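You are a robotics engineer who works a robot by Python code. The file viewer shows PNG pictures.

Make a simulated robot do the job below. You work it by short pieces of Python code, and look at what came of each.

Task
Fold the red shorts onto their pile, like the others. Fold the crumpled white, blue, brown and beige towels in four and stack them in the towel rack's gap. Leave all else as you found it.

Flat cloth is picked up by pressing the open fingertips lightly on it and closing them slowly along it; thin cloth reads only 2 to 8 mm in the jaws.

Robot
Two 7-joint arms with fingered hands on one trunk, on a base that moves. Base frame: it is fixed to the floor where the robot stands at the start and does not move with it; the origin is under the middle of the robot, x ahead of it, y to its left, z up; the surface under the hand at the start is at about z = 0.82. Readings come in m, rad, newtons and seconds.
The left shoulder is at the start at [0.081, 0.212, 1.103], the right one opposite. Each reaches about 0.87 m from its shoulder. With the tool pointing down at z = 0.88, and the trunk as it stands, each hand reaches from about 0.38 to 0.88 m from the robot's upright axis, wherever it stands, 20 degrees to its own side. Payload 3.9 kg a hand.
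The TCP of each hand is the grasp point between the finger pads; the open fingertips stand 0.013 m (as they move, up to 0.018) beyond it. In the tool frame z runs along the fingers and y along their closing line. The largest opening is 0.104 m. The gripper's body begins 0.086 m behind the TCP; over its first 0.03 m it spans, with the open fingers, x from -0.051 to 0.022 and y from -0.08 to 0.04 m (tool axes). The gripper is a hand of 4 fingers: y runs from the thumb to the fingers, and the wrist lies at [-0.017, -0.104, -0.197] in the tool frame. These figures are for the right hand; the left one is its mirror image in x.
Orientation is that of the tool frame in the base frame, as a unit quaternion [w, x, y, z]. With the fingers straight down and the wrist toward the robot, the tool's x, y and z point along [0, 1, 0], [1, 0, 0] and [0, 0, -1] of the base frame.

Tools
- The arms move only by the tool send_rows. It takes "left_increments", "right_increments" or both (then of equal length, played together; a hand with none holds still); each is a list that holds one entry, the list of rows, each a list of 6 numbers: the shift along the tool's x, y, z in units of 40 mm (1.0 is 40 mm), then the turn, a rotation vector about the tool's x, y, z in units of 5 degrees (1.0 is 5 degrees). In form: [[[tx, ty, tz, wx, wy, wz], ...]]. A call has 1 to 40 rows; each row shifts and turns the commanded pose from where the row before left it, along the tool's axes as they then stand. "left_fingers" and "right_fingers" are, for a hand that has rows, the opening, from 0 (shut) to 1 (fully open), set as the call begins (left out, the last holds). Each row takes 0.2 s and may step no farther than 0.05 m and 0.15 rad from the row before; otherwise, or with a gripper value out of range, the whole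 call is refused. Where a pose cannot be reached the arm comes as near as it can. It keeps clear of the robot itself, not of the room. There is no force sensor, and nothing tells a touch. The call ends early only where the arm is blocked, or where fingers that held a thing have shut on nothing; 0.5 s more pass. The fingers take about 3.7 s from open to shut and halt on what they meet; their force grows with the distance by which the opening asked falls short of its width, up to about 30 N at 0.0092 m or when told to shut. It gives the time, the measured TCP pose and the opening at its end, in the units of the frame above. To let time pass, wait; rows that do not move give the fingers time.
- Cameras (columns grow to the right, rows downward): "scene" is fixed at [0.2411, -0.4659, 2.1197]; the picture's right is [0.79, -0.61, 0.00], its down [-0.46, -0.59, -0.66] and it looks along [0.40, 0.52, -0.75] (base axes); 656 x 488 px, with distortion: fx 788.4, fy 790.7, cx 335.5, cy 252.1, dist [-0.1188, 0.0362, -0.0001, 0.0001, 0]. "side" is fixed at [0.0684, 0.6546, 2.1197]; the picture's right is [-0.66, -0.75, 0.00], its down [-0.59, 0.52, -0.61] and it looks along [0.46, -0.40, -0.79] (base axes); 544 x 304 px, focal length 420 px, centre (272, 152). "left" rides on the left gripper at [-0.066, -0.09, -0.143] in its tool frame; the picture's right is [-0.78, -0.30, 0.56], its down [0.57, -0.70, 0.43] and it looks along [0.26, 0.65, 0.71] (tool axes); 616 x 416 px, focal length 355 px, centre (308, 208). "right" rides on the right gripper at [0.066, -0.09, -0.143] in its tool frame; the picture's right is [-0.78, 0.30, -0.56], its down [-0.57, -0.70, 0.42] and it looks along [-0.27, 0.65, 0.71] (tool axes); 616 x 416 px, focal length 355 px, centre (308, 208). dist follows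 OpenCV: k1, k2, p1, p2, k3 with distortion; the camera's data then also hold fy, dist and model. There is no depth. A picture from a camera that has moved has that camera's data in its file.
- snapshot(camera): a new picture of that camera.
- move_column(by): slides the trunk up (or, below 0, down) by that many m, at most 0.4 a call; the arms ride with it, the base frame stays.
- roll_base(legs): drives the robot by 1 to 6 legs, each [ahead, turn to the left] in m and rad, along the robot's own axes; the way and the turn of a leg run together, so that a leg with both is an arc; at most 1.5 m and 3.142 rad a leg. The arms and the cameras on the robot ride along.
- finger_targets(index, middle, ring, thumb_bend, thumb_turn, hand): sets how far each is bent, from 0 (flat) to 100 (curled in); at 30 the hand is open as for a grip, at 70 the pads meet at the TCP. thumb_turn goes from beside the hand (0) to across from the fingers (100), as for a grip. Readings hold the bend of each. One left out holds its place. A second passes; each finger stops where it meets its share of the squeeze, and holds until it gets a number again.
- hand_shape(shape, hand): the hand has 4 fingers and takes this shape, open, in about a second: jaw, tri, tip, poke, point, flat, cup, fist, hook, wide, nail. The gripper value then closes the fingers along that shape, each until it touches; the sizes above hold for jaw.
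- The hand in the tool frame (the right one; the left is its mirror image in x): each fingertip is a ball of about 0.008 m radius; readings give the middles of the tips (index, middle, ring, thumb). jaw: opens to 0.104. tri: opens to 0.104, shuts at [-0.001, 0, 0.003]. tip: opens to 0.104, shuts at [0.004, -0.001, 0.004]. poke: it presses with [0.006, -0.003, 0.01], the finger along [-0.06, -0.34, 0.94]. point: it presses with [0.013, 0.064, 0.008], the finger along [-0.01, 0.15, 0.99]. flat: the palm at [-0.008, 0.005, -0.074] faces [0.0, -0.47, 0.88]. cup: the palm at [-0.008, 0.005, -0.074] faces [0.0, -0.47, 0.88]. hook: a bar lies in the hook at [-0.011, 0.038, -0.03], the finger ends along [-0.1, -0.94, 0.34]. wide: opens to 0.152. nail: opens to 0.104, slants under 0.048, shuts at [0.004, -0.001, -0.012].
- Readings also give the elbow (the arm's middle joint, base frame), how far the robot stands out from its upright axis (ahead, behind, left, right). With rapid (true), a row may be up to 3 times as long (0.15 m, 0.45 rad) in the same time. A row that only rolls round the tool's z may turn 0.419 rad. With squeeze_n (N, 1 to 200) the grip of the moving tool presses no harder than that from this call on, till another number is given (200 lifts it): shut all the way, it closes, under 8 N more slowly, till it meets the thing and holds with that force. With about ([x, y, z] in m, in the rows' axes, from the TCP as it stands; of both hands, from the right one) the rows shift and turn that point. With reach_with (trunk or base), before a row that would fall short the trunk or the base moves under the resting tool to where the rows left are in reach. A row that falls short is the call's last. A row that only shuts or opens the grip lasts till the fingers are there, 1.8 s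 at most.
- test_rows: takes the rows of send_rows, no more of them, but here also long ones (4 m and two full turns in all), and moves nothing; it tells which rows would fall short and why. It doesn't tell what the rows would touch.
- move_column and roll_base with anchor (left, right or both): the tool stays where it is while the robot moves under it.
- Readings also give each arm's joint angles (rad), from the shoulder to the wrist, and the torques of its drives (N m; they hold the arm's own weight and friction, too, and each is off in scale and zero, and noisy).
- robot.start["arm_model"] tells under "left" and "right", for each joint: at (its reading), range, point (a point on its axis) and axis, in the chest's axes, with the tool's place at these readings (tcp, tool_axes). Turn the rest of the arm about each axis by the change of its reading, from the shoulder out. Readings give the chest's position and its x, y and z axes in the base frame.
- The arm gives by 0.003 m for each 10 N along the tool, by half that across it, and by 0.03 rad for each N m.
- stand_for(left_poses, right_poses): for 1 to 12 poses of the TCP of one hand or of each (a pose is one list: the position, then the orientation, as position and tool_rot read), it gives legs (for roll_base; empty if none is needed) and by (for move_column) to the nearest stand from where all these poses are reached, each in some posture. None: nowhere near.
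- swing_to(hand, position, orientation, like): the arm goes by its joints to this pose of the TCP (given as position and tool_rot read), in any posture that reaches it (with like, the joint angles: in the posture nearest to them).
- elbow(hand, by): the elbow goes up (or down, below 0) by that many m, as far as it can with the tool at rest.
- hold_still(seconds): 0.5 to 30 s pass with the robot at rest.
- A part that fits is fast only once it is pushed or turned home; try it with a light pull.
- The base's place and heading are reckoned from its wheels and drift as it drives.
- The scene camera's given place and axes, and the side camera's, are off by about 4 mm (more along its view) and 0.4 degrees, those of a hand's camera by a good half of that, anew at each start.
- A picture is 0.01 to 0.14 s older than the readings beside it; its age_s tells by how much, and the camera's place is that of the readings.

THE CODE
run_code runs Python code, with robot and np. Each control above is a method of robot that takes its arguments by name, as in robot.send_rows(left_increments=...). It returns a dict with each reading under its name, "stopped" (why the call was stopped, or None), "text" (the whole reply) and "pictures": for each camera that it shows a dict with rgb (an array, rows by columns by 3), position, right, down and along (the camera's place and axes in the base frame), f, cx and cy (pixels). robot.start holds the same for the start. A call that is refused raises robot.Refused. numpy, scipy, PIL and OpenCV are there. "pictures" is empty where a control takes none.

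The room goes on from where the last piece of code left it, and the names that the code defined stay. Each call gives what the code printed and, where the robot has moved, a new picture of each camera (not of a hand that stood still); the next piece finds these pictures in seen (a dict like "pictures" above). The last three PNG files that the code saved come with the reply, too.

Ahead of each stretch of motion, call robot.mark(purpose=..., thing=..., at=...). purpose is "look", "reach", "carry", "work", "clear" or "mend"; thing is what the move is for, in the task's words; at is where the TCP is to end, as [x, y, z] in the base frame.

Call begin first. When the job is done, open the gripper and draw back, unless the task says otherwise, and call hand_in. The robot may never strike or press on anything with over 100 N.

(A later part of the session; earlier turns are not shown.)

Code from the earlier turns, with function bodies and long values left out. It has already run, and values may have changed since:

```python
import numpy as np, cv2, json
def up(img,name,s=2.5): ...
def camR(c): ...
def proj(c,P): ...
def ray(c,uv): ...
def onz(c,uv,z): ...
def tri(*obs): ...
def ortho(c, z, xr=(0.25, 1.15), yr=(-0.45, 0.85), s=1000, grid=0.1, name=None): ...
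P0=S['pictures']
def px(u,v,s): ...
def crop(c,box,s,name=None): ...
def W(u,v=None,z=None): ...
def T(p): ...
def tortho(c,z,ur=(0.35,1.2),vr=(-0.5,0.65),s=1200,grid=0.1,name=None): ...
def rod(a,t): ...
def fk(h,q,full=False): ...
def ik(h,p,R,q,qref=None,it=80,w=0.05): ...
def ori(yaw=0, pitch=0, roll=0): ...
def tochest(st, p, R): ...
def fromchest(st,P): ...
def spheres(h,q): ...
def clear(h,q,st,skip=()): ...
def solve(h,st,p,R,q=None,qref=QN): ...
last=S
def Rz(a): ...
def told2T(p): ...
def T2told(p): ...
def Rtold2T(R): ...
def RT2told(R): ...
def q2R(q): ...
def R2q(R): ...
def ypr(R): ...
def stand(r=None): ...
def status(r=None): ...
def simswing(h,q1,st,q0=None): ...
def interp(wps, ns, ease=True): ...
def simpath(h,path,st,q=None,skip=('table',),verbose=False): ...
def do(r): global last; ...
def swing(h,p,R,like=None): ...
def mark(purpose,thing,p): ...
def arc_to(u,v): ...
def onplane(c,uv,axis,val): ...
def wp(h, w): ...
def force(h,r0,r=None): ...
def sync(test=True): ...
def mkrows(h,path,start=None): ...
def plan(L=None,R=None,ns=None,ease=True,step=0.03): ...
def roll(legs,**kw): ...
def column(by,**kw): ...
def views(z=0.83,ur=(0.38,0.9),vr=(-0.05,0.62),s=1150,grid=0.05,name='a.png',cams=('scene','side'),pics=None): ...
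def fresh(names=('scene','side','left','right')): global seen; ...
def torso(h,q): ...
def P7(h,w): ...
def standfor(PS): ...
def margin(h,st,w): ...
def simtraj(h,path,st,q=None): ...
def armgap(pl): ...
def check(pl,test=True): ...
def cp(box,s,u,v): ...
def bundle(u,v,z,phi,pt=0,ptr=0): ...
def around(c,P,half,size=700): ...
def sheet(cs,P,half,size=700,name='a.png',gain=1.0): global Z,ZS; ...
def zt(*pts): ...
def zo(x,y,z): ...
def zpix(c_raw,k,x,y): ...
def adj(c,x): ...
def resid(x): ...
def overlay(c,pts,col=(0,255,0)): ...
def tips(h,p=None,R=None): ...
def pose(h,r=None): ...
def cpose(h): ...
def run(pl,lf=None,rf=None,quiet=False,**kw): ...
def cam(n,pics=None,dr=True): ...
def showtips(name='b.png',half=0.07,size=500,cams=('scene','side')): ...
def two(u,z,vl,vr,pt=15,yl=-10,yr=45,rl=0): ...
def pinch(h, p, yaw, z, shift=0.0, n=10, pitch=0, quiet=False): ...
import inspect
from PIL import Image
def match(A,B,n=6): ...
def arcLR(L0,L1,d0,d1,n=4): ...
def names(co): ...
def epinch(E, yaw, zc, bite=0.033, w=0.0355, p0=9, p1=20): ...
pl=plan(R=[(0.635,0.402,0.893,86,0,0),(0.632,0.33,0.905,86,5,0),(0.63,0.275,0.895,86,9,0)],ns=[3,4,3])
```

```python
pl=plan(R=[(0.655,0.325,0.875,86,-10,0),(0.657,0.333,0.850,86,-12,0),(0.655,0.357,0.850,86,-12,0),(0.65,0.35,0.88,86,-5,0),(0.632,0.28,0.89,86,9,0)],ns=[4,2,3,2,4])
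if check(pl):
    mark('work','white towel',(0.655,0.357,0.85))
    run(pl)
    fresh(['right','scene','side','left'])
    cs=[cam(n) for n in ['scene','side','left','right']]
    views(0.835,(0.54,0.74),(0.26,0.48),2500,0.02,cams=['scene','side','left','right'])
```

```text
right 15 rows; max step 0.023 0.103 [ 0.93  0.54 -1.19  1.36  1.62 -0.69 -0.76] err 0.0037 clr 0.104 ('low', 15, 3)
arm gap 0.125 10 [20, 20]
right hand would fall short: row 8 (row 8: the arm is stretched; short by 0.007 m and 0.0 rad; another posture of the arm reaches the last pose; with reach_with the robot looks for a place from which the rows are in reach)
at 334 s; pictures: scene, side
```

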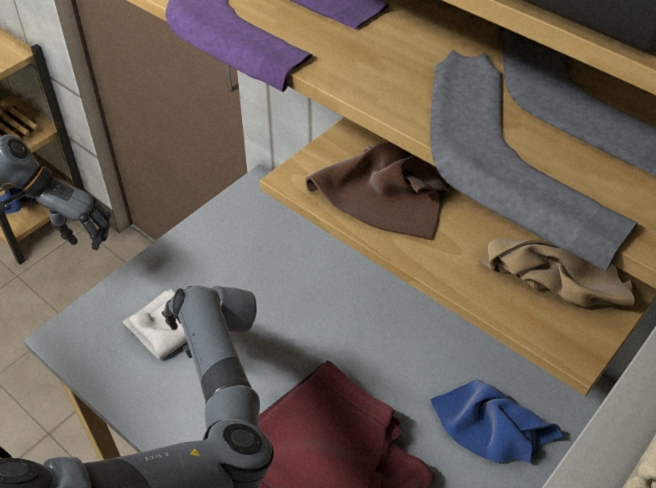

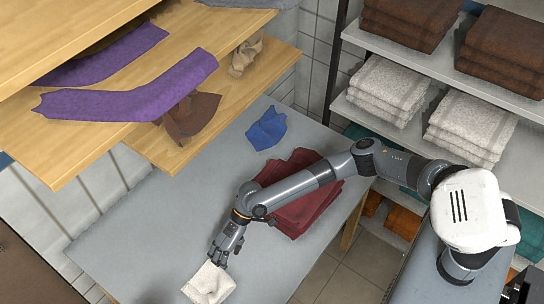

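```python
pl=plan(R=[(0.646,0.325,0.875,72,-8,0),(0.648,0.335,0.850,70,-10,0),(0.646,0.359,0.850,70,-10,0),(0.642,0.35,0.88,74,-3,0),(0.632,0.28,0.89,86,9,0)],ns=[4,2,3,2,4])
if check(pl):
    mark('work','white towel',(0.646,0.359,0.85))
    run(pl)
    fresh(['right','scene','side','left'])
    cs=[cam(n) for n in ['scene','side','left','right']]
    views(0.835,(0.54,0.74),(0.26,0.48),2500,0.02,cams=['scene','side','left','right'])
```

```text
right 15 rows; max step 0.022 0.118 [ 0.95  0.54 -1.21  1.36  1.64 -0.68 -0.76] err 0.0002 clr 0.129 ('low', 15, 3)
arm gap 0.126 10 [20, 20]
every row is in reach

t 337.3 stopped None
  right [0.632 0.28  0.89 ] err [-0.1 -0.5  0.2] ypr [85.9  9.1  0.3] w 0.0421 bend [54, 55, 54, 54] q [ 0.9  0.5 -1.2  1.4  1.6 -0.7 -0.8] clr 0.138 low
at 337 s; pictures: scene, right, side, a.png
```

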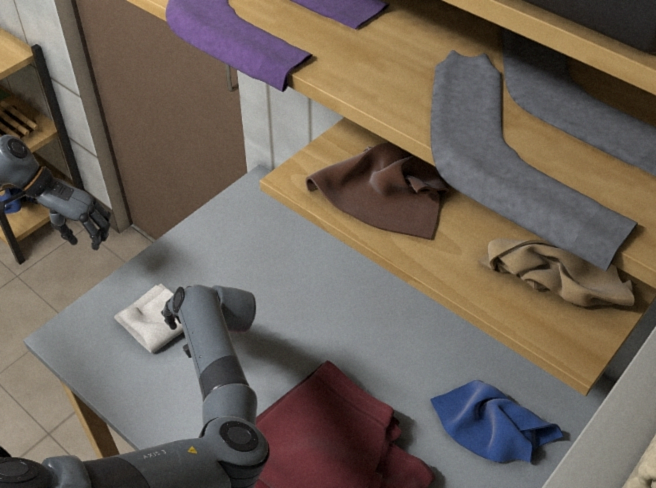

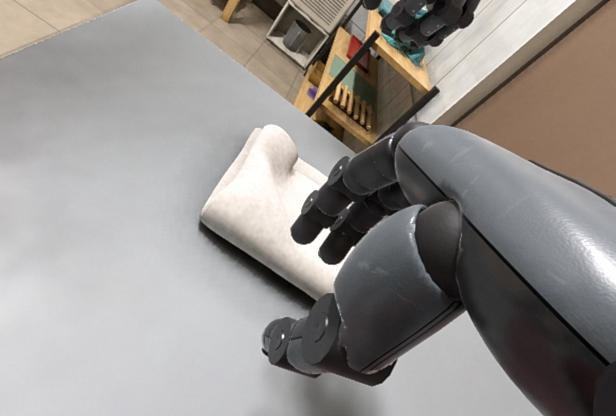

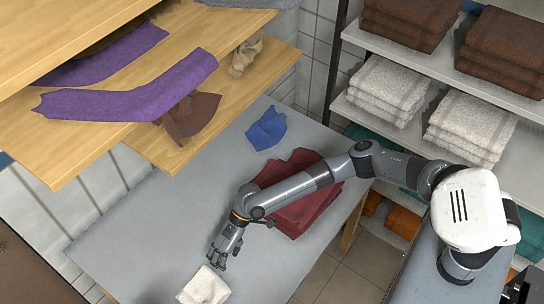

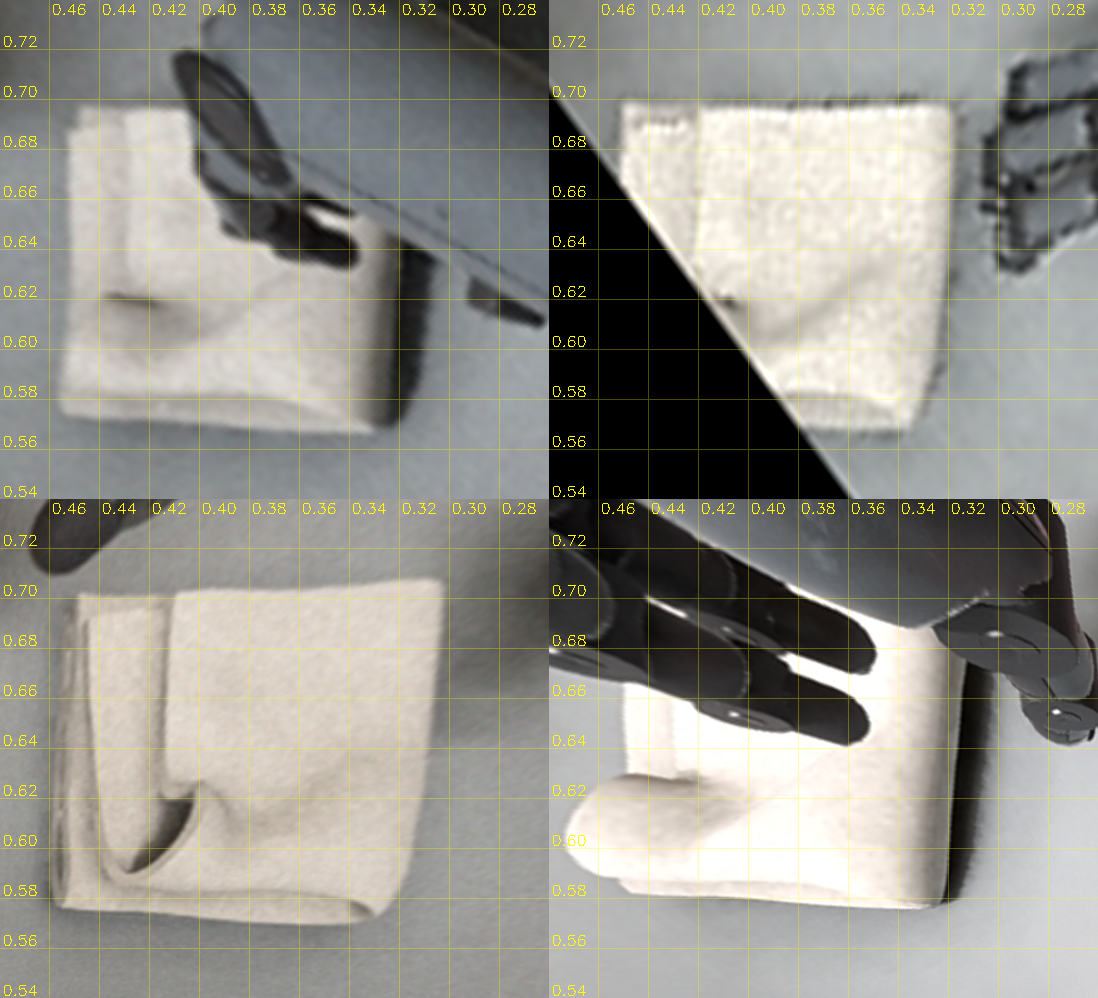

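```python
a=cam('side',P0); b=cam('side')
ims=[np.array(Image.fromarray(c['rgb']).resize((1088,608),Image.LANCZOS)) for c in (a,b)]
Image.fromarray(np.concatenate(ims,axis=0)).save('a.png')
ims=[cam(n,P0,False)['rgb'] for n in ('left','right')]
Image.fromarray(np.concatenate(ims,axis=1)).save('b.png')
```

```text
at 337 s; pictures: a.png, b.png
```

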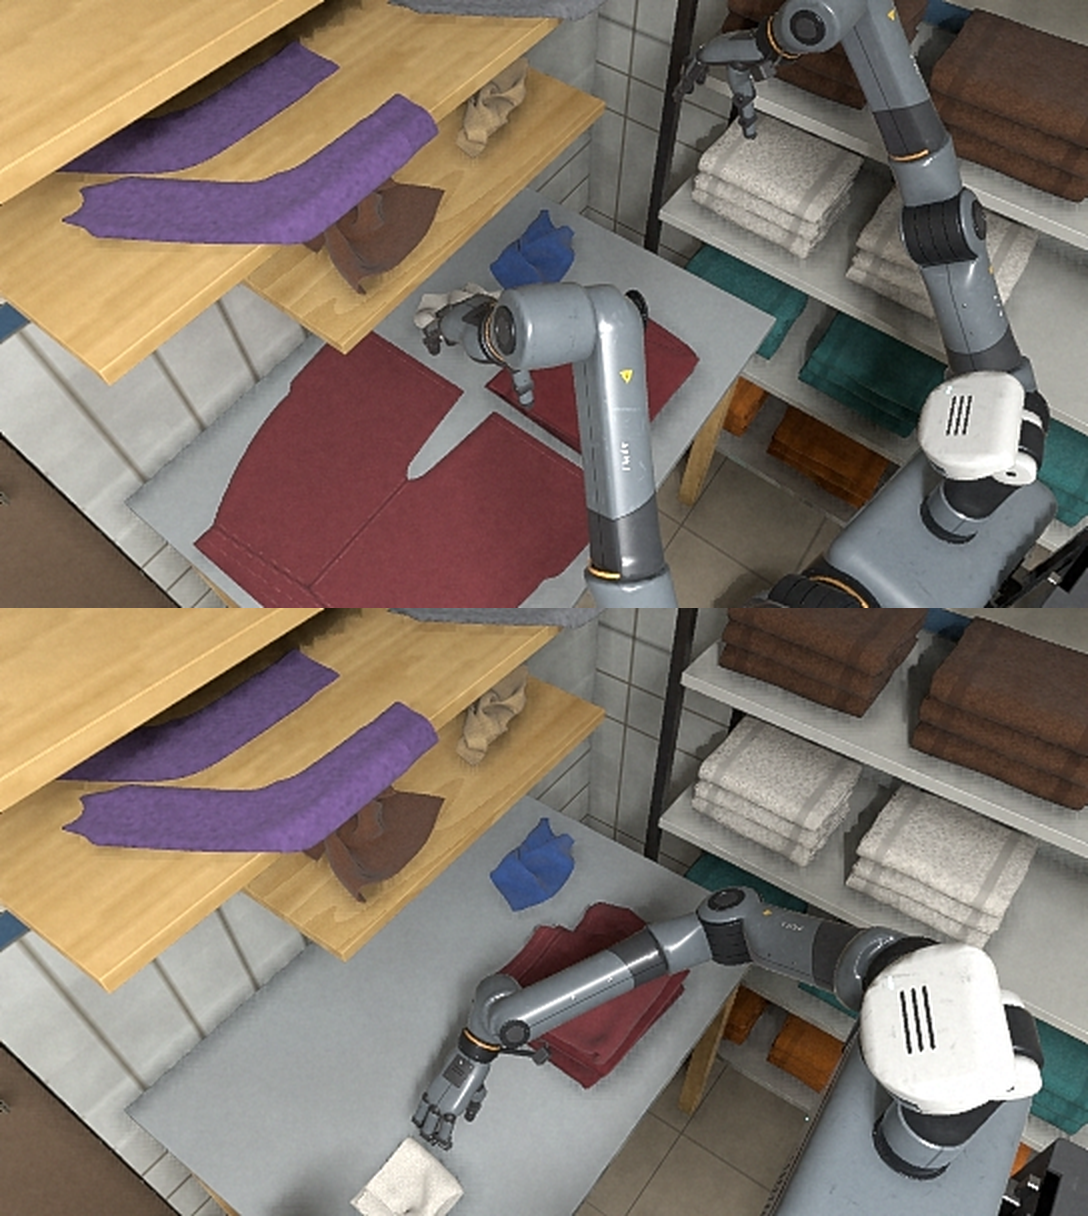

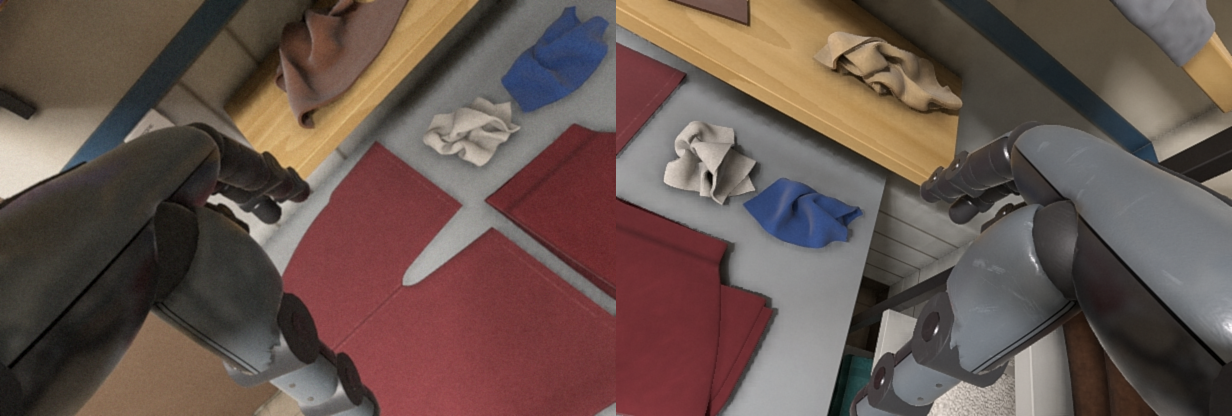

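```python
print(stand())
WP=[(-0.09,-0.40,1.03,-90,55,0),(-0.09,-0.66,0.99,-90,55,0),(-0.09,-0.59,0.895,-90,35,0),(-0.09,-0.66,1.08,-90,55,0)]
s0=np.array(stand(),float)
for uv in [(0.15,0.10),(0.12,0.05)]:
  for hd in (-30,-48,-65,-85):
    st=s0.copy(); st[0],st[1]=uv; st[2]=np.radians(hd) if abs(s0[2])<0.2 else hd
    out=[]
    for w in WP:
        q,e=solve('right',st,np.array(w[:3]),ori(*w[3:]))
        out.append((q.round(1).tolist(),round(float(e),3),clear('right',q,st)[:2]))
    print(uv,hd); [print('   ',o) for o in out[:3]]
```

```text
(np.float64(0.06418551827675782), np.float64(0.19470003326118315), np.float64(3.3330178783082482), np.float64(1.3161))
(0.15, 0.1) -30
    ([-1.1, -0.4, 0.5, 2.3, 0.1, 0.4, 0.3], 0.136, (np.float64(0.075), 'rack2'))
    ([-0.5, 0.1, 1.0, 1.7, 0.1, 0.1, 0.3], 0.0, (np.float64(0.085), 'rack1'))
    ([-0.6, 0.0, 0.8, 1.7, 0.1, -0.1, 0.4], 0.0, (np.float64(0.029), 'rack1'))
(0.15, 0.1) -48
    ([-1.1, -0.4, 0.3, 2.3, -0.0, 0.3, 0.2], 0.0, (np.float64(0.133), 'rack2'))
    ([-0.2, 0.1, 0.7, 1.7, 0.0, 0.0, 0.2], 0.0, (np.float64(0.09), 'rack1'))
    ([-0.4, 0.1, 0.6, 1.7, -0.0, -0.2, 0.3], 0.0, (np.float64(0.029), 'rack1'))
(0.15, 0.1) -65
    ([-0.9, -0.2, 0.1, 2.3, -0.1, 0.1, 0.2], 0.0, (np.float64(0.133), 'rack2'))
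    ([0.0, 0.1, 0.4, 1.6, -0.0, 0.0, 0.1], 0.0, (np.float64(0.093), 'stackW'))
    ([-0.2, 0.1, 0.3, 1.6, -0.1, -0.3, 0.3], 0.0, (np.float64(0.029), 'rack1'))
(0.15, 0.1) -85
    ([-0.6, -0.1, -0.1, 2.2, -0.2, -0.0, 0.1], 0.0, (np.float64(0.133), 'rack2'))
    ([0.3, -0.0, 0.2, 1.3, -0.0, 0.0, -0.0], 0.0, (np.float64(0.093), 'stackW'))
    ([0.1, 0.0, 0.0, 1.4, -0.3, -0.3, 0.3], 0.0, (np.float64(0.029), 'rack1'))
(0.12, 0.05) -30
    ([-1.1, 1.3, -0.0, 2.4, -1.5, -2.0, 3.0], 0.481, (np.float64(0.052), 'rack2'))
    ([-0.5, -0.1, 0.9, 1.9, 0.1, 0.1, 0.2], 0.0, (np.float64(0.087), 'rack1'))
    ([-0.7, -0.2, 0.8, 1.9, 0.0, -0.1, 0.3], 0.0, (np.float64(0.029), 'rack1'))
(0.12, 0.05) -48
    ([-1.1, -0.4, 0.0, 2.4, -0.1, 0.4, 0.2], 0.156, (np.float64(0.063), 'rack2'))
    ([-0.3, -0.1, 0.7, 1.8, -0.0, 0.0, 0.2], 0.0, (np.float64(0.092), 'rack1'))
    ([-0.5, -0.1, 0.5, 1.9, -0.1, -0.2, 0.3], 0.0, (np.float64(0.029), 'rack1'))
(0.12, 0.05) -65
    ([-1.1, -0.3, -0.1, 2.4, -0.1, 0.3, 0.1], 0.008, (np.float64(0.128), 'rack2'))
    ([-0.1, -0.1, 0.4, 1.7, -0.1, -0.0, 0.1], 0.0, (np.float64(0.093), 'stackW'))
    ([-0.3, -0.0, 0.3, 1.8, -0.2, -0.3, 0.3], 0.0, (np.float64(0.029), 'rack1'))
(0.12, 0.05) -85
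    ([-0.9, -0.1, -0.3, 2.3, -0.2, 0.1, 0.0], 0.0, (np.float64(0.133), 'rack2'))
    ([0.1, -0.1, 0.1, 1.5, -0.1, -0.0, -0.0], 0.0, (np.float64(0.093), 'stackW'))
    ([-0.1, -0.1, -0.0, 1.6, -0.4, -0.3, 0.3], 0.0, (np.float64(0.029), 'rack1'))
at 337 s; pictures: none, as the robot has not moved
```

```python
w0,ws,ns=epinch((0.630,0.321),85,0.8355,bite=0.038,w=0.042,p0=12,p1=30)
print(w0,ws,ns)
pl=plan(R=[(w0[0]-0.001,w0[1]-0.008,0.866,85,12,0),w0],ns=[3,3])
if check(pl):
    mark('reach','white towel',w0[:3])
    run(pl)
    pl=plan(R=ws,ns=ns,ease=False)
    if check(pl):
        run(pl,rf=0)
        fresh(['right','left'])
        sheet([cam('right'),cam('left')],np.array([0.632,0.36,0.845]),0.09,size=650)
        print(tips('right').round(4))
```

```text
(0.6308097767842789, 0.33025579099786845, 0.8355, 85, 12, 0) [(0.630937653555267, 0.3317174291785717, 0.8355, 85, 12, 0), (0.6316923043824975, 0.3403431276041376, 0.8355, 85, 18.3, 0), (0.6325337740404743, 0.3499611698060003, 0.8355, 85, 30, 0), (0.6325337740404743, 0.3499611698060003, 0.8355, 85, 30, 0)] [1, 4, 4, 2]
right 6 rows; max step 0.020 0.025 [ 0.9   0.29 -1.17  1.06  1.67 -0.63 -0.95] err 0.0 clr 0.144 ('low', 15, 0)
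arm gap 0.171 2 [20, 20]
every row is in reach

t 339.0 stopped None
  right [0.631 0.33  0.839] err [-0.  -0.5  3.7] ypr [85.2 12.   0.2] w 0.0421 bend [55, 55, 54, 54] q [ 0.9  0.3 -1.2  1.1  1.7 -0.6 -0.9] clr 0.173 low
right 11 rows; max step 0.003 0.068 [ 0.77  0.15 -0.81  0.8   1.97 -0.76 -1.55] err 0.0001 clr 0.176 ('low', 14, 0)
arm gap 0.176 4 [20, 20]
every row is in reach

t 341.7 stopped None
  right [0.632 0.349 0.839] err [-0.  -0.7  3.4] ypr [84.8 30.1  0.3] w 0.0016 bend [70, 70, 71, 66] q [ 0.8  0.2 -0.8  0.8  1.9 -0.8 -1.5] clr 0.176 low
[[0.626 0.358 0.84 ]
 [0.644 0.356 0.839]
 [0.662 0.349 0.839]
 [0.632 0.341 0.832]]
at 342 s; pictures: scene, right, side, a.png
```

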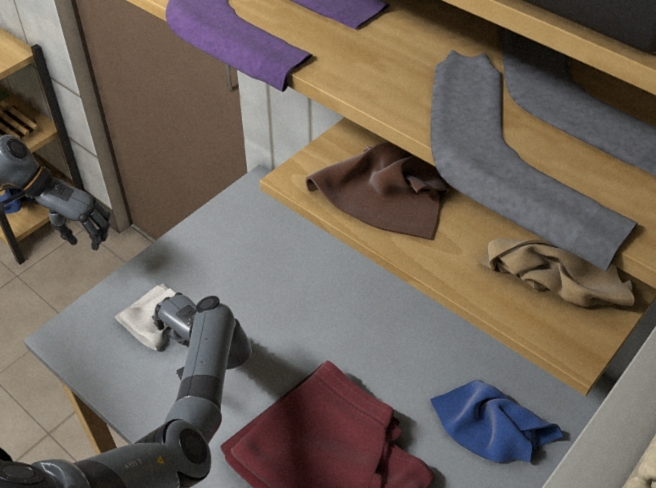

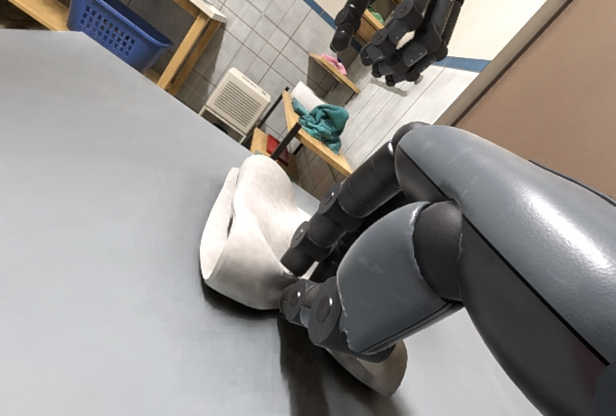

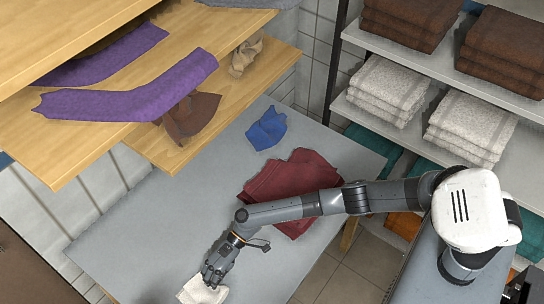

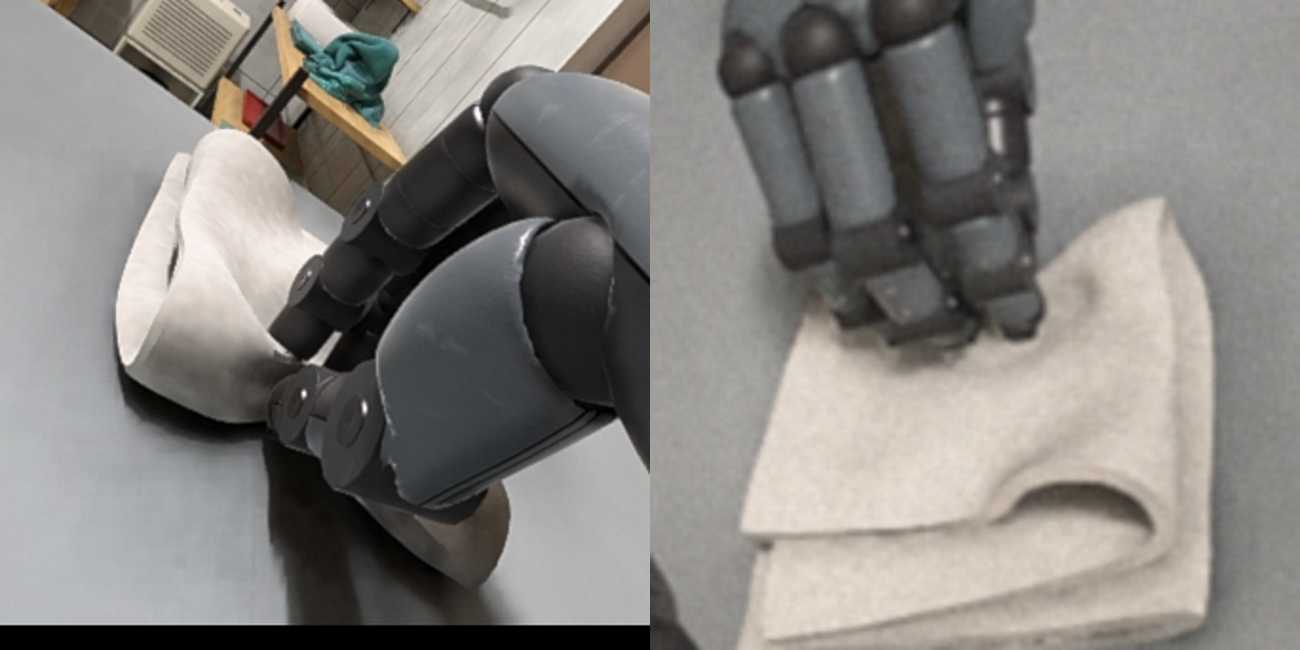

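```python
pl=plan(R=[(0.632,0.352,0.875,85,35,0),(0.625,0.35,0.95,75,42,0),(0.60,0.30,1.0,55,45,0)],L=[(0.60,0.55,0.975,-52,7,0),(0.56,0.54,0.995,-35,12,0),(0.52,0.52,1.01,-20,18,0)],step=0.025)
if check(pl):
    mark('carry','white towel',(-0.09,-0.6,0.9))
    run(pl)
    fresh(['right','scene','side','left'])
    cs=[cam(n) for n in ['scene','side','left','right']]
    sheet(cs,np.array([0.62,0.32,0.95]),0.12,size=600)
```

```text
left 10 rows; max step 0.014 0.086 [-0.45  1.53 -0.24  2.21  0.12 -0.2   1.12] err 0.0002 clr 0.292 ('sock', 15, 0)
right 10 rows; max step 0.023 0.109 [ 1.04  0.88 -1.49  1.95  2.36  0.48 -1.11] err 0.0001 clr 0.169 ('low', 13, 1)
arm gap 0.159 5 [20, 20]
every row is in reach

t 345.2 stopped None
  left [0.52  0.519 1.01 ] err [-0.4 -0.9 -0.3] ypr [-20.1  17.9  -0.1] w 0.0343 bend [57, 57, 56, 57] q [-0.4  1.6 -0.3  2.2  0.1 -0.2  1.1] clr 0.367 low
  right [0.601 0.299 1.001] err [ 0.6 -0.5  0.7] ypr [54.7 44.8  0.3] w 0.0 bend [69, 70, 72, 68] q [ 1.1  0.9 -1.5  2.   2.4  0.5 -1.1] clr 0.197 low
at 346 s; pictures: scene, right, left, side, a.png
```

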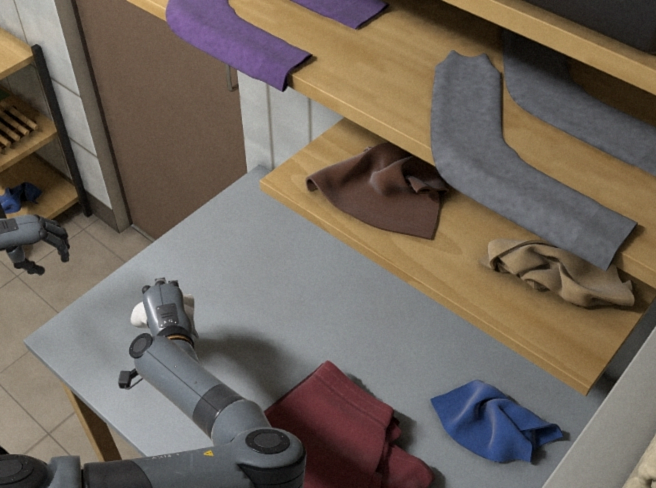

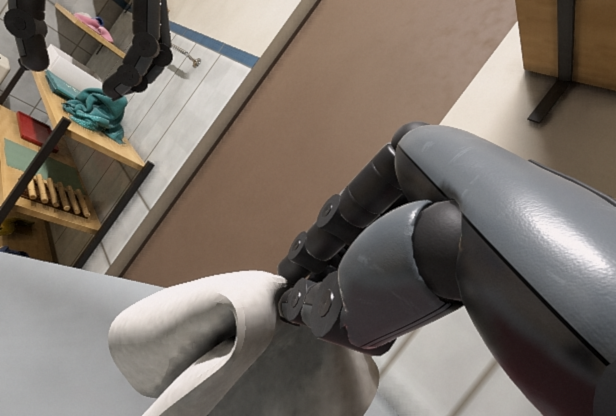

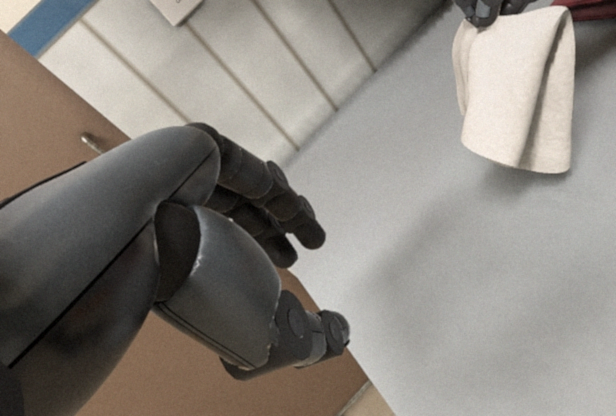

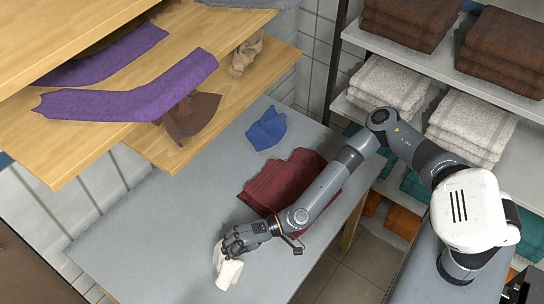

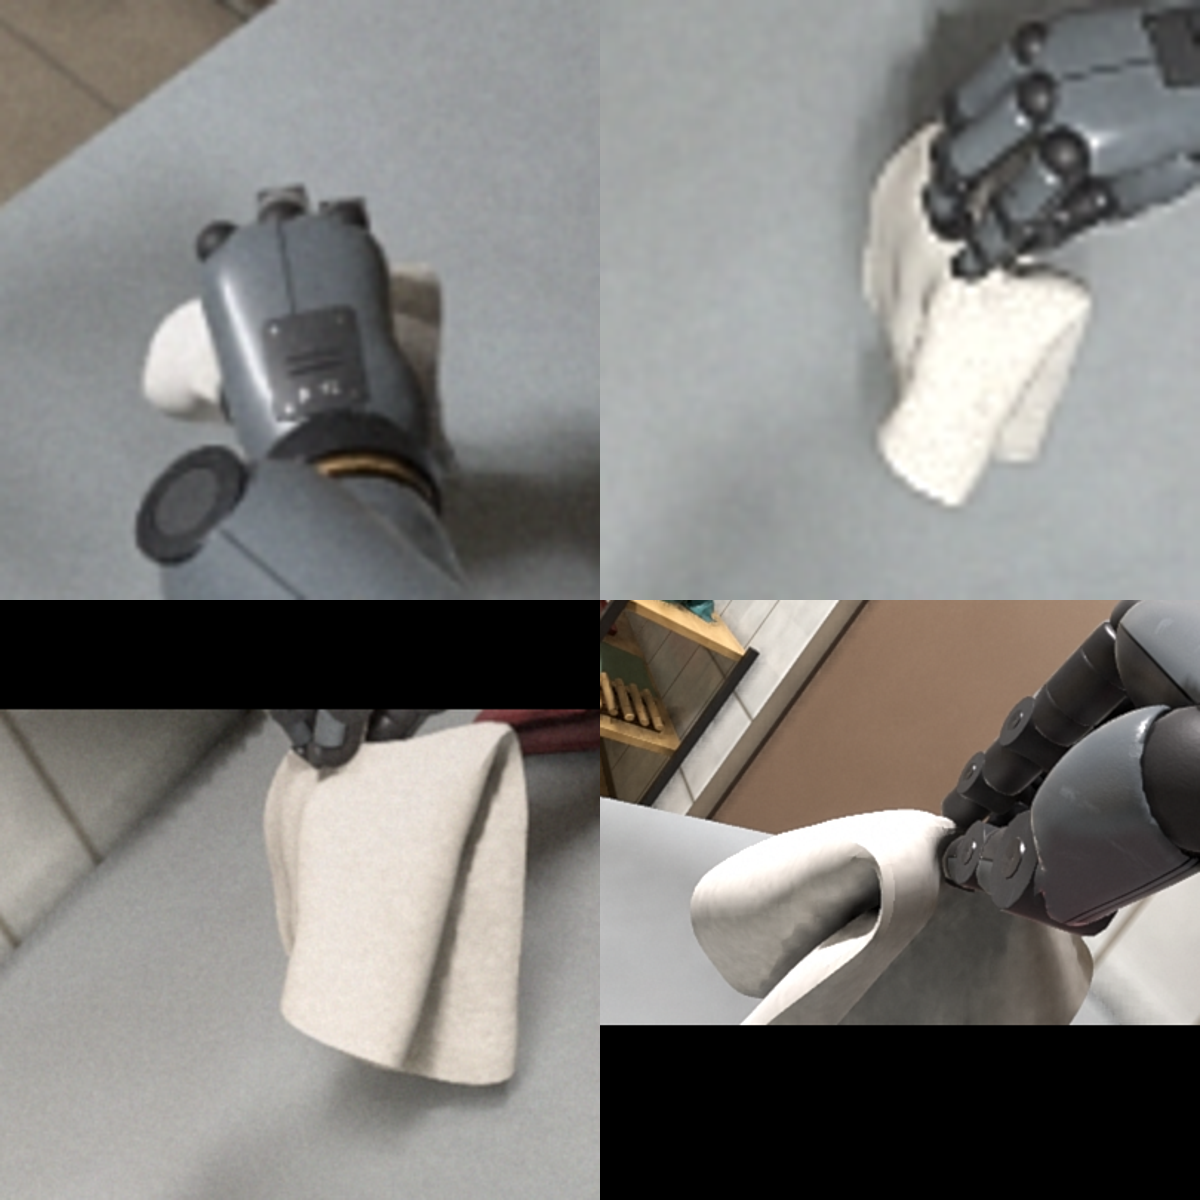

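```python
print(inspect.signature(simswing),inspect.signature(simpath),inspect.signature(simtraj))
pl=plan(R=[(0.57,0.12,1.035,25,45,0),(0.505,-0.07,1.04,-10,42,0)],L=[(0.51,0.50,1.02,-15,20,0),(0.50,0.48,1.03,-10,20,0)])
check(pl)
print(arc_to(0.16,0.125))
print(last['left_elbow'],T(np.array(last['left_elbow'])),T(np.array(last['right_elbow'])))
```

```text
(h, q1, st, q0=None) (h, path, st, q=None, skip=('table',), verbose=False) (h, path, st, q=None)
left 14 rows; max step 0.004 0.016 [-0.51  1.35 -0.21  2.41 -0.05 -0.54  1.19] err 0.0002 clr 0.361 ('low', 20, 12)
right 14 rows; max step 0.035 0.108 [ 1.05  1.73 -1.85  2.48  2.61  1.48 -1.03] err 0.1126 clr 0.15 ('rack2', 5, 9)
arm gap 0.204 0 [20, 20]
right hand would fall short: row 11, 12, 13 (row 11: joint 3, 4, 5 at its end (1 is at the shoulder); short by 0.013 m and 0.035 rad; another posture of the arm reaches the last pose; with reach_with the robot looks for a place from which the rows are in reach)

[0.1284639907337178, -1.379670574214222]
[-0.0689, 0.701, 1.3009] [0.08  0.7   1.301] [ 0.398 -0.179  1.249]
at 346 s; pictures: scene, side
```

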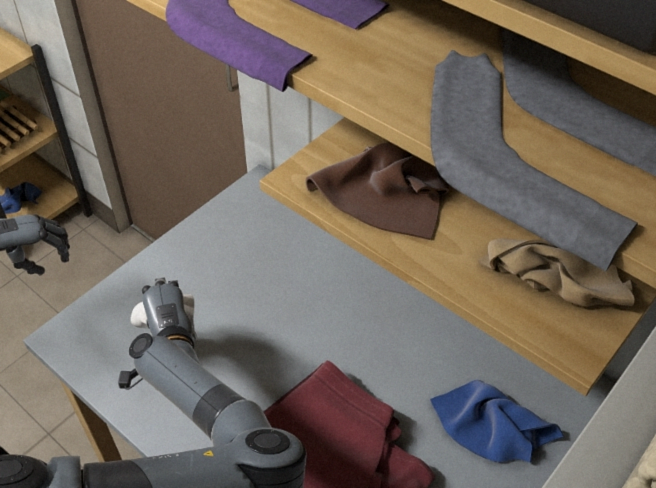

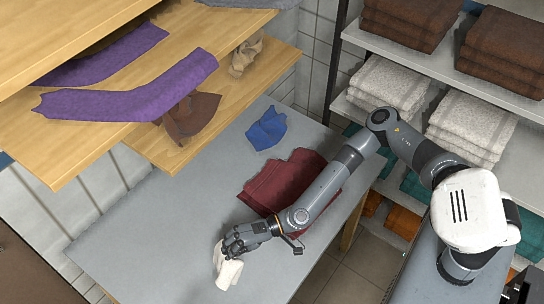

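```python
import dis
st=stand()
cw=(0.53,-0.06,1.04,-8,42,0)
q1,e=solve('right',st,np.array(cw[:3]),ori(*cw[3:]))
print(q1.round(2),e)
print(simswing('right',q1,st))
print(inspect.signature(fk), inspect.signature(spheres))
def arcclear(legs,qs=None,st0=None):
    u,v,h,z=st0 if st0 is not None else stand()
    qs=qs or {hh:np.array(last[hh+'_joint angles']) for hh in ('left','right')}
    res={hh:(9,) for hh in qs}
    for d,a in legs:
        for k in range(20):
            hm=np.radians(h)+a/40
            u+=d/20*np.cos(hm); v+=d/20*np.sin(hm); h+=np.degrees(a)/20
            for hh in qs:
                c=clear(hh,qs[hh],(u,v,h,z))
                if c[0]<res[hh][0]: res[hh]=(round(float(c[0]),3),c[1],c[2],round(h))
    return res,np.round((u,v,h,z),3)
print(arcclear([arc_to(0.16,0.125)],{'left':np.array(last['left_joint angles']),'right':q1}))
```

```text
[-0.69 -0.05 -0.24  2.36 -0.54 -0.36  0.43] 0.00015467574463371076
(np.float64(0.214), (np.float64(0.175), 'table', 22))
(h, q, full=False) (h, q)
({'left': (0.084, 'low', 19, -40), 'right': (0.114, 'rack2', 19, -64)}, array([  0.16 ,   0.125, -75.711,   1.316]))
at 346 s; pictures: none, as the robot has not moved
```

```python
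def toolT(h,q,st):
    # tool pose in the table frame for joints q at stand st, by a one-step solve check
    p,R=fk(h,q)[:2]
    return p,R
print(fk('right',q1))
import dis
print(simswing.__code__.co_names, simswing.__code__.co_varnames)
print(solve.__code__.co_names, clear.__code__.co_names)
```

```text
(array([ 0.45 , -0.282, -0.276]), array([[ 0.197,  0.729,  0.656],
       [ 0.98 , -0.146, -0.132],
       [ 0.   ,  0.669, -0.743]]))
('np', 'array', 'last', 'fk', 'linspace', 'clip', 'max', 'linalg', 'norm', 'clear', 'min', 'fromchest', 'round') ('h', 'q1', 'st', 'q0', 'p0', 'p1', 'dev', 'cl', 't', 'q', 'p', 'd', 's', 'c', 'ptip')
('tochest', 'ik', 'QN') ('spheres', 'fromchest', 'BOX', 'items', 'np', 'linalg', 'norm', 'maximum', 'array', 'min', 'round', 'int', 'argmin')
at 346 s; pictures: none, as the robot has not moved
```

```python
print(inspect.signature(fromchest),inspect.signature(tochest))
def jpath(h,q1,st,q0=None,n=8):
    q0=np.array(last[h+'_joint angles']) if q0 is None else q0
    for t in np.linspace(0,1,n+1):
        q=q0*(1-t)+q1*t; p,R=fk(h,q)[:2]
        Rr=Rz(st[2]) if abs(Rz(90)[0,0])<1e-6 else Rz(np.radians(st[2]))
        print(round(t,2),(np.array([st[0],st[1],st[3]])+Rr@p).round(3),np.round(ypr(Rr@R)),clear(h,q,st))
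jpath('right',q1,st)
for qr in ([0.1,0.8,-0.7,2.2,0.6,-0.3,0.2],[0.3,0.9,-1.0,2.2,0.0,-0.8,1.0]):
    q2,e=solve('right',st,np.array(cw[:3]),ori(*cw[3:]),q=np.array(qr),qref=np.array(qr))
    print(q2.round(2),e,simswing('right',q2,st)); jpath('right',q2,st,n=6)
```

```text
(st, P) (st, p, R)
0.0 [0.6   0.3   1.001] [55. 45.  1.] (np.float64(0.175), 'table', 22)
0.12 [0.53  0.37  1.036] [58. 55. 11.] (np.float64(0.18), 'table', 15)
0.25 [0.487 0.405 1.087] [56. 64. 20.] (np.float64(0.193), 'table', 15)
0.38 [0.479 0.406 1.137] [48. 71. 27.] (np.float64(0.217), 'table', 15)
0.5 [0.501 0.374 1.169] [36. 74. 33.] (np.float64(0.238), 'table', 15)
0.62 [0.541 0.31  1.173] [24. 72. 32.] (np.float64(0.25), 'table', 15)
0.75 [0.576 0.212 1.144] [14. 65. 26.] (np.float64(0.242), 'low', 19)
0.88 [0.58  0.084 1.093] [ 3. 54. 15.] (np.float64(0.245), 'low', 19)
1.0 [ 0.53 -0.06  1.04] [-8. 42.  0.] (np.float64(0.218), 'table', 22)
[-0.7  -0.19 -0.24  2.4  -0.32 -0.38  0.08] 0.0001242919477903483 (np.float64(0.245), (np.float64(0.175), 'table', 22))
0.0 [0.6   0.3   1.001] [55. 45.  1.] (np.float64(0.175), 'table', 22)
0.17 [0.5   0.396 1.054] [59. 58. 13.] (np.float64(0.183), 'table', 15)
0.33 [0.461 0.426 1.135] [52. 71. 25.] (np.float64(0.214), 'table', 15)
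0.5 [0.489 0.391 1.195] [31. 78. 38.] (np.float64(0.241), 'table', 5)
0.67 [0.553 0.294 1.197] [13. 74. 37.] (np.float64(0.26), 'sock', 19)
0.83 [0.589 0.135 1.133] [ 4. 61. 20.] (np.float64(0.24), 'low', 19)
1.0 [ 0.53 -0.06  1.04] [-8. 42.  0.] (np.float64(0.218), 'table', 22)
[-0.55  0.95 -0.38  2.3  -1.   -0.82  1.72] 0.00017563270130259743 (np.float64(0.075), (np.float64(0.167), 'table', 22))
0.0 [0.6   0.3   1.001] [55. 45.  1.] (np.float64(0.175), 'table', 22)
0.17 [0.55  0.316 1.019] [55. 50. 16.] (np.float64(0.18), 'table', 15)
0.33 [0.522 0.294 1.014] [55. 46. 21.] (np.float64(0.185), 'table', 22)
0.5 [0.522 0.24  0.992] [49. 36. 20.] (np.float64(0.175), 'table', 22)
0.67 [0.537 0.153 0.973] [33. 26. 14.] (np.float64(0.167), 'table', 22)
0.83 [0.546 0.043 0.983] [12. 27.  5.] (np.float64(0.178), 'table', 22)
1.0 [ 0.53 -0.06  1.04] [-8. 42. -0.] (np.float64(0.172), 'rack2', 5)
at 346 s; pictures: none, as the robot has not moved
```

```python
cw=(0.53,-0.06,1.07,-8,42,0)
for qr in ([-0.6,0.5,-0.3,2.3,-0.8,-0.6,1.2],[-0.6,0.7,-0.3,2.3,-0.9,-0.7,1.4]):
    q2,e=solve('right',st,np.array(cw[:3]),ori(*cw[3:]),q=np.array(qr),qref=np.array(qr))
    print(q2.round(2),e,simswing('right',q2,st)); jpath('right',q2,st,n=6)
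    print(arcclear([arc_to(0.16,0.125)],{'left':np.array(last['left_joint angles']),'right':q2}))
    s2=(0.16,0.125,-75.7,1.316); q=q2
    for w in [(-0.06,-0.45,1.04,-90,50,0),(-0.09,-0.66,0.99,-90,50,0),(-0.09,-0.59,0.895,-90,35,0)]:
        q,e=solve('right',s2,np.array(w[:3]),ori(*w[3:]),q=q,qref=q); print('   ',q.round(2),round(e,4),clear('right',q,s2))
```

```text
[-0.63  0.51 -0.26  2.39 -0.85 -0.61  1.18] 4.621595417923007e-06 (np.float64(0.135), (np.float64(0.175), 'table', 22))
0.0 [0.6   0.3   1.001] [55. 45.  1.] (np.float64(0.175), 'table', 22)
0.17 [0.532 0.351 1.04 ] [56. 54. 15.] (np.float64(0.184), 'table', 15)
0.33 [0.501 0.353 1.073] [56. 58. 21.] (np.float64(0.203), 'table', 15)
0.5 [0.509 0.315 1.084] [50. 55. 21.] (np.float64(0.229), 'table', 15)
0.67 [0.541 0.231 1.074] [36. 48. 18.] (np.float64(0.24), 'table', 13)
0.83 [0.559 0.098 1.06 ] [14. 41. 12.] (np.float64(0.237), 'table', 13)
1.0 [ 0.53 -0.06  1.07] [-8. 42. -0.] (np.float64(0.243), 'table', 13)
({'left': (0.084, 'low', 19, -40), 'right': (0.096, 'rack2', 19, -64)}, array([  0.16 ,   0.125, -75.711,   1.316]))
    [-0.5   0.19  0.01  2.06 -1.05 -0.2   1.27] 0.0001 (np.float64(0.087), 'rack2', 19)
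    [ 0.24  0.12  0.36  1.23 -0.97  0.07  1.  ] 0.0002 (np.float64(0.07), 'rack1', 13)
    [ 0.    0.34 -0.01  1.35 -0.67 -0.2   1.06] 0.0001 (np.float64(0.029), 'rack1', 22)
[-0.61  0.71 -0.28  2.39 -0.89 -0.7   1.39] 4.996379080532233e-06 (np.float64(0.108), (np.float64(0.175), 'table', 22))
0.0 [0.6   0.3   1.001] [55. 45.  1.] (np.float64(0.175), 'table', 22)
0.17 [0.539 0.337 1.033] [56. 52. 15.] (np.float64(0.184), 'table', 15)
0.33 [0.509 0.329 1.052] [56. 53. 21.] (np.float64(0.2), 'table', 15)
0.5 [0.513 0.286 1.05 ] [51. 47. 21.] (np.float64(0.218), 'table', 22)
0.67 [0.538 0.202 1.037] [36. 39. 17.] (np.float64(0.216), 'table', 22)
0.83 [0.552 0.078 1.035] [14. 35.  9.] (np.float64(0.22), 'table', 22)
1.0 [ 0.53 -0.06  1.07] [-8. 42.  0.] (np.float64(0.228), 'rack2', 5)
({'left': (0.084, 'low', 19, -40), 'right': (0.096, 'rack2', 19, -64)}, array([  0.16 ,   0.125, -75.711,   1.316]))
    [-0.51  0.65 -0.11  2.04 -1.22 -0.48  1.81] 0.0001 (np.float64(0.087), 'rack2', 19)
    [ 0.18  0.76 -0.27  1.19 -1.54 -0.32  2.39] 0.0 (np.float64(0.079), 'rack1', 13)
    [ 0.07  0.83 -0.48  1.31 -1.02 -0.39  2.04] 0.0001 (np.float64(0.029), 'rack1', 22)
at 346 s; pictures: none, as the robot has not moved
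```

```python
cw=(0.52,-0.06,1.055,-8,42,0)
q2,e=solve('right',st,np.array(cw[:3]),ori(*cw[3:]),q=np.array([-0.6,0.62,-0.3,2.3,-0.9,-0.7,1.3]),qref=np.array([-0.6,0.62,-0.3,2.3,-0.9,-0.7,1.3]))
print(q2.round(2),e)
swing('right',np.array(cw[:3]),ori(*cw[3:]),q2.tolist()); sync(); status()
print(arcclear([arc_to(0.16,0.125)]))
fresh(['right','scene'])
```

```text
[-0.67  0.6  -0.27  2.36 -0.97 -0.61  1.38] 2.141032795286235e-05
Traceback (most recent call last):
  File "code154", line 4, in <module>
    swing('right',np.array(cw[:3]),ori(*cw[3:]),q2.tolist()); sync(); status()
    ~~~~~^^^^^^^^^^^^^^^^^^^^^^^^^^^^^^^^^^^^^^^^^^^^^^^^^^^
  File "code11", line 8, in swing
    return do(robot.swing_to(**kw))
              ~~~~~~~~~~~~~~^^^^^^
Refused: it found no way there; nothing moved
at 346 s; pictures: scene, side
```

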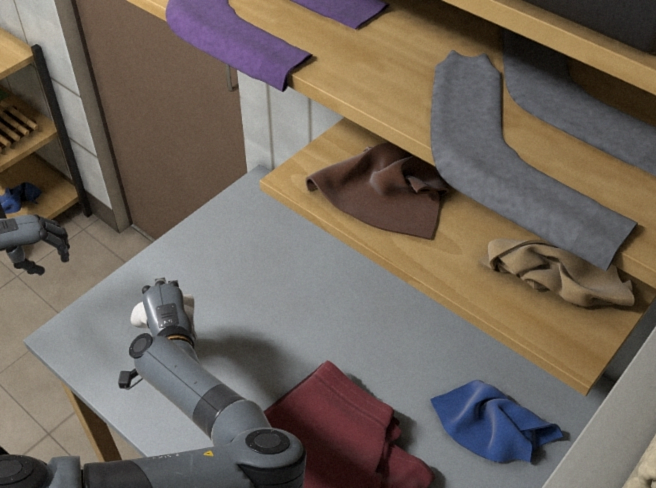

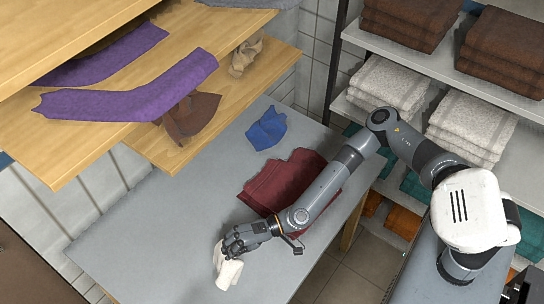

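```python
sync()
pl=plan(R=[(0.595,0.25,1.02,48,18,0),(0.56,0.09,1.035,18,15,0),(0.53,-0.06,1.035,-8,25,0)])
ok=check(pl)
```

```text
right 18 rows; max step 0.032 0.105 [ 1.9   1.65 -2.42  2.48  2.83  1.18 -1.08] err 0.2333 clr 0.179 ('low', 19, 4)
arm gap 0.197 0 [20, 20]
right hand would fall short: row 8, 9, 10, 11, 12, 13, 14, 15, 16, 17 (row 8: joint 3, 5 at its end (1 is at the shoulder); short by 0.021 m and 0.07 rad; another posture of the arm reaches the last pose; with reach_with the robot looks for a place from which the rows are in reach)
at 346 s; pictures: scene, side
```

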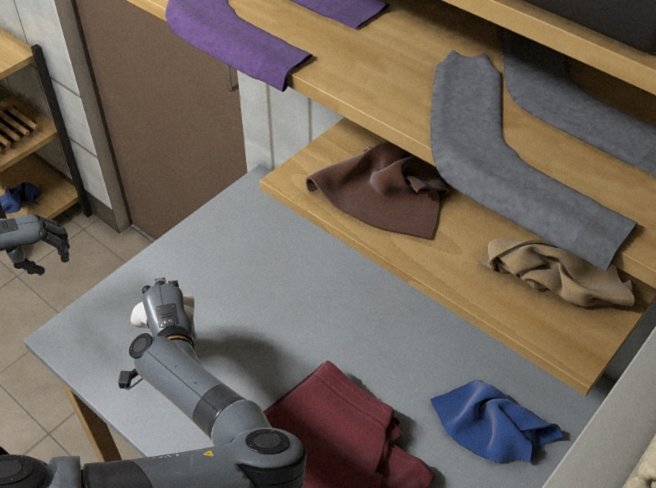

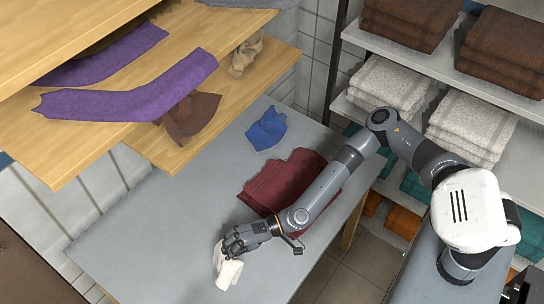

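```python
for y1,p1 in [(62,32),(68,28),(74,25),(62,22),(70,38)]:
    print('---',y1,p1)
    pl=plan(R=[(0.60,0.22,1.015,y1,p1,0),(0.585,0.13,1.03,50,12,0),(0.53,-0.06,1.035,-8,22,0)])
    ok=check(pl)
    if ok: print('OK'); break
```

```text
--- 62 32
right 19 rows; max step 0.031 0.119 [ 2.03  1.64 -2.5   2.48  2.83  1.14 -1.1 ] err 0.1873 clr 0.177 ('low', 19, 4)
arm gap 0.215 0 [20, 20]
right hand would fall short: row 11, 12, 13, 14, 15, 16, 17, 18 (row 11: joint 3, 5 at its end (1 is at the shoulder); short by 0.021 m and 0.105 rad; another posture of the arm reaches the last pose; with reach_with the robot looks for a place from which the rows are in reach)

--- 68 28
right 20 rows; max step 0.023 0.117 [ 2.03  1.64 -2.5   2.48  2.83  1.14 -1.1 ] err 0.1889 clr 0.176 ('low', 19, 4)
arm gap 0.208 0 [20, 20]
right hand would fall short: row 12, 13, 14, 15, 16, 17, 18, 20 (row 12: joint 3, 5 at its end (1 is at the shoulder); short by 0.022 m and 0.122 rad; another posture of the arm reaches the last pose; with reach_with the robot looks for a place from which the rows are in reach)

--- 74 25
right 23 rows; max step 0.022 0.116 [ 2.03  1.64 -2.5   2.48  2.83  1.14 -1.1 ] err 0.1888 clr 0.174 ('low', 19, 6)
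arm gap 0.203 0 [20, 20]
every row is in reach

OK
at 346 s; pictures: scene, side
```

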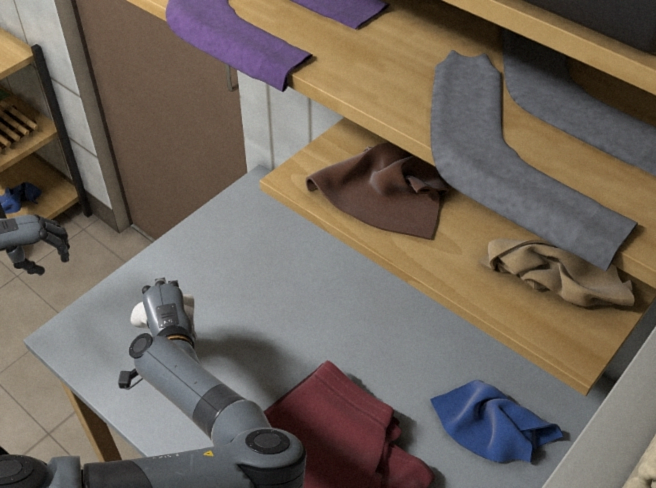

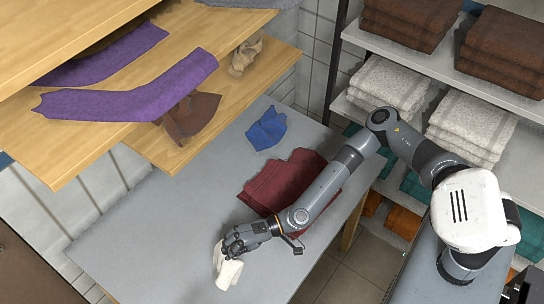

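```python
pl=plan(R=[(0.60,0.23,1.015,78,22,0)])
if check(pl):
    run(pl)
    pl=plan(R=[(0.585,0.13,1.03,50,10,0),(0.53,-0.06,1.035,-8,22,0)])
    if check(pl) and last['right_joint angles'][5]<0.05:
        run(pl)
        print(arcclear([arc_to(0.16,0.125)]))
        print(T(np.array(last['right_elbow'])))
```

```text
right 6 rows; max step 0.015 0.121 [ 1.4   1.04 -1.66  1.87  2.44 -0.2  -1.01] err 0.0 clr 0.173 ('low', 19, 5)
arm gap 0.203 0 [20, 20]
every row is in reach

t 348.0 stopped None
  right [0.6   0.23  1.016] err [-0.1 -0.5  0.8] ypr [77.8 22.   0.1] w 0.0 bend [70, 70, 72, 68] q [ 1.4  1.  -1.6  1.9  2.4 -0.2 -1. ] clr 0.174 low
right 17 rows; max step 0.022 0.116 [ 2.02  1.64 -2.5   2.48  2.83  1.14 -1.1 ] err 0.2092 clr 0.174 ('low', 19, 0)
arm gap 0.251 0 [20, 20]
every row is in reach

t 354.1 stopped None
  right [ 0.53  -0.061  1.035] err [-0.4 -0.7  0.1] ypr [-8.2 22.   0.2] w 0.0 bend [71, 70, 72, 68] q [-0.4  0.8 -0.3  2.5 -0.3 -1.   1.1] clr 0.2 rack2
({'left': (0.084, 'low', 19, -40), 'right': (0.096, 'rack2', 19, -63)}, array([  0.16 ,   0.125, -75.162,   1.317]))
[ 0.063 -0.241  1.128]
at 354 s; pictures: scene, right, side
```

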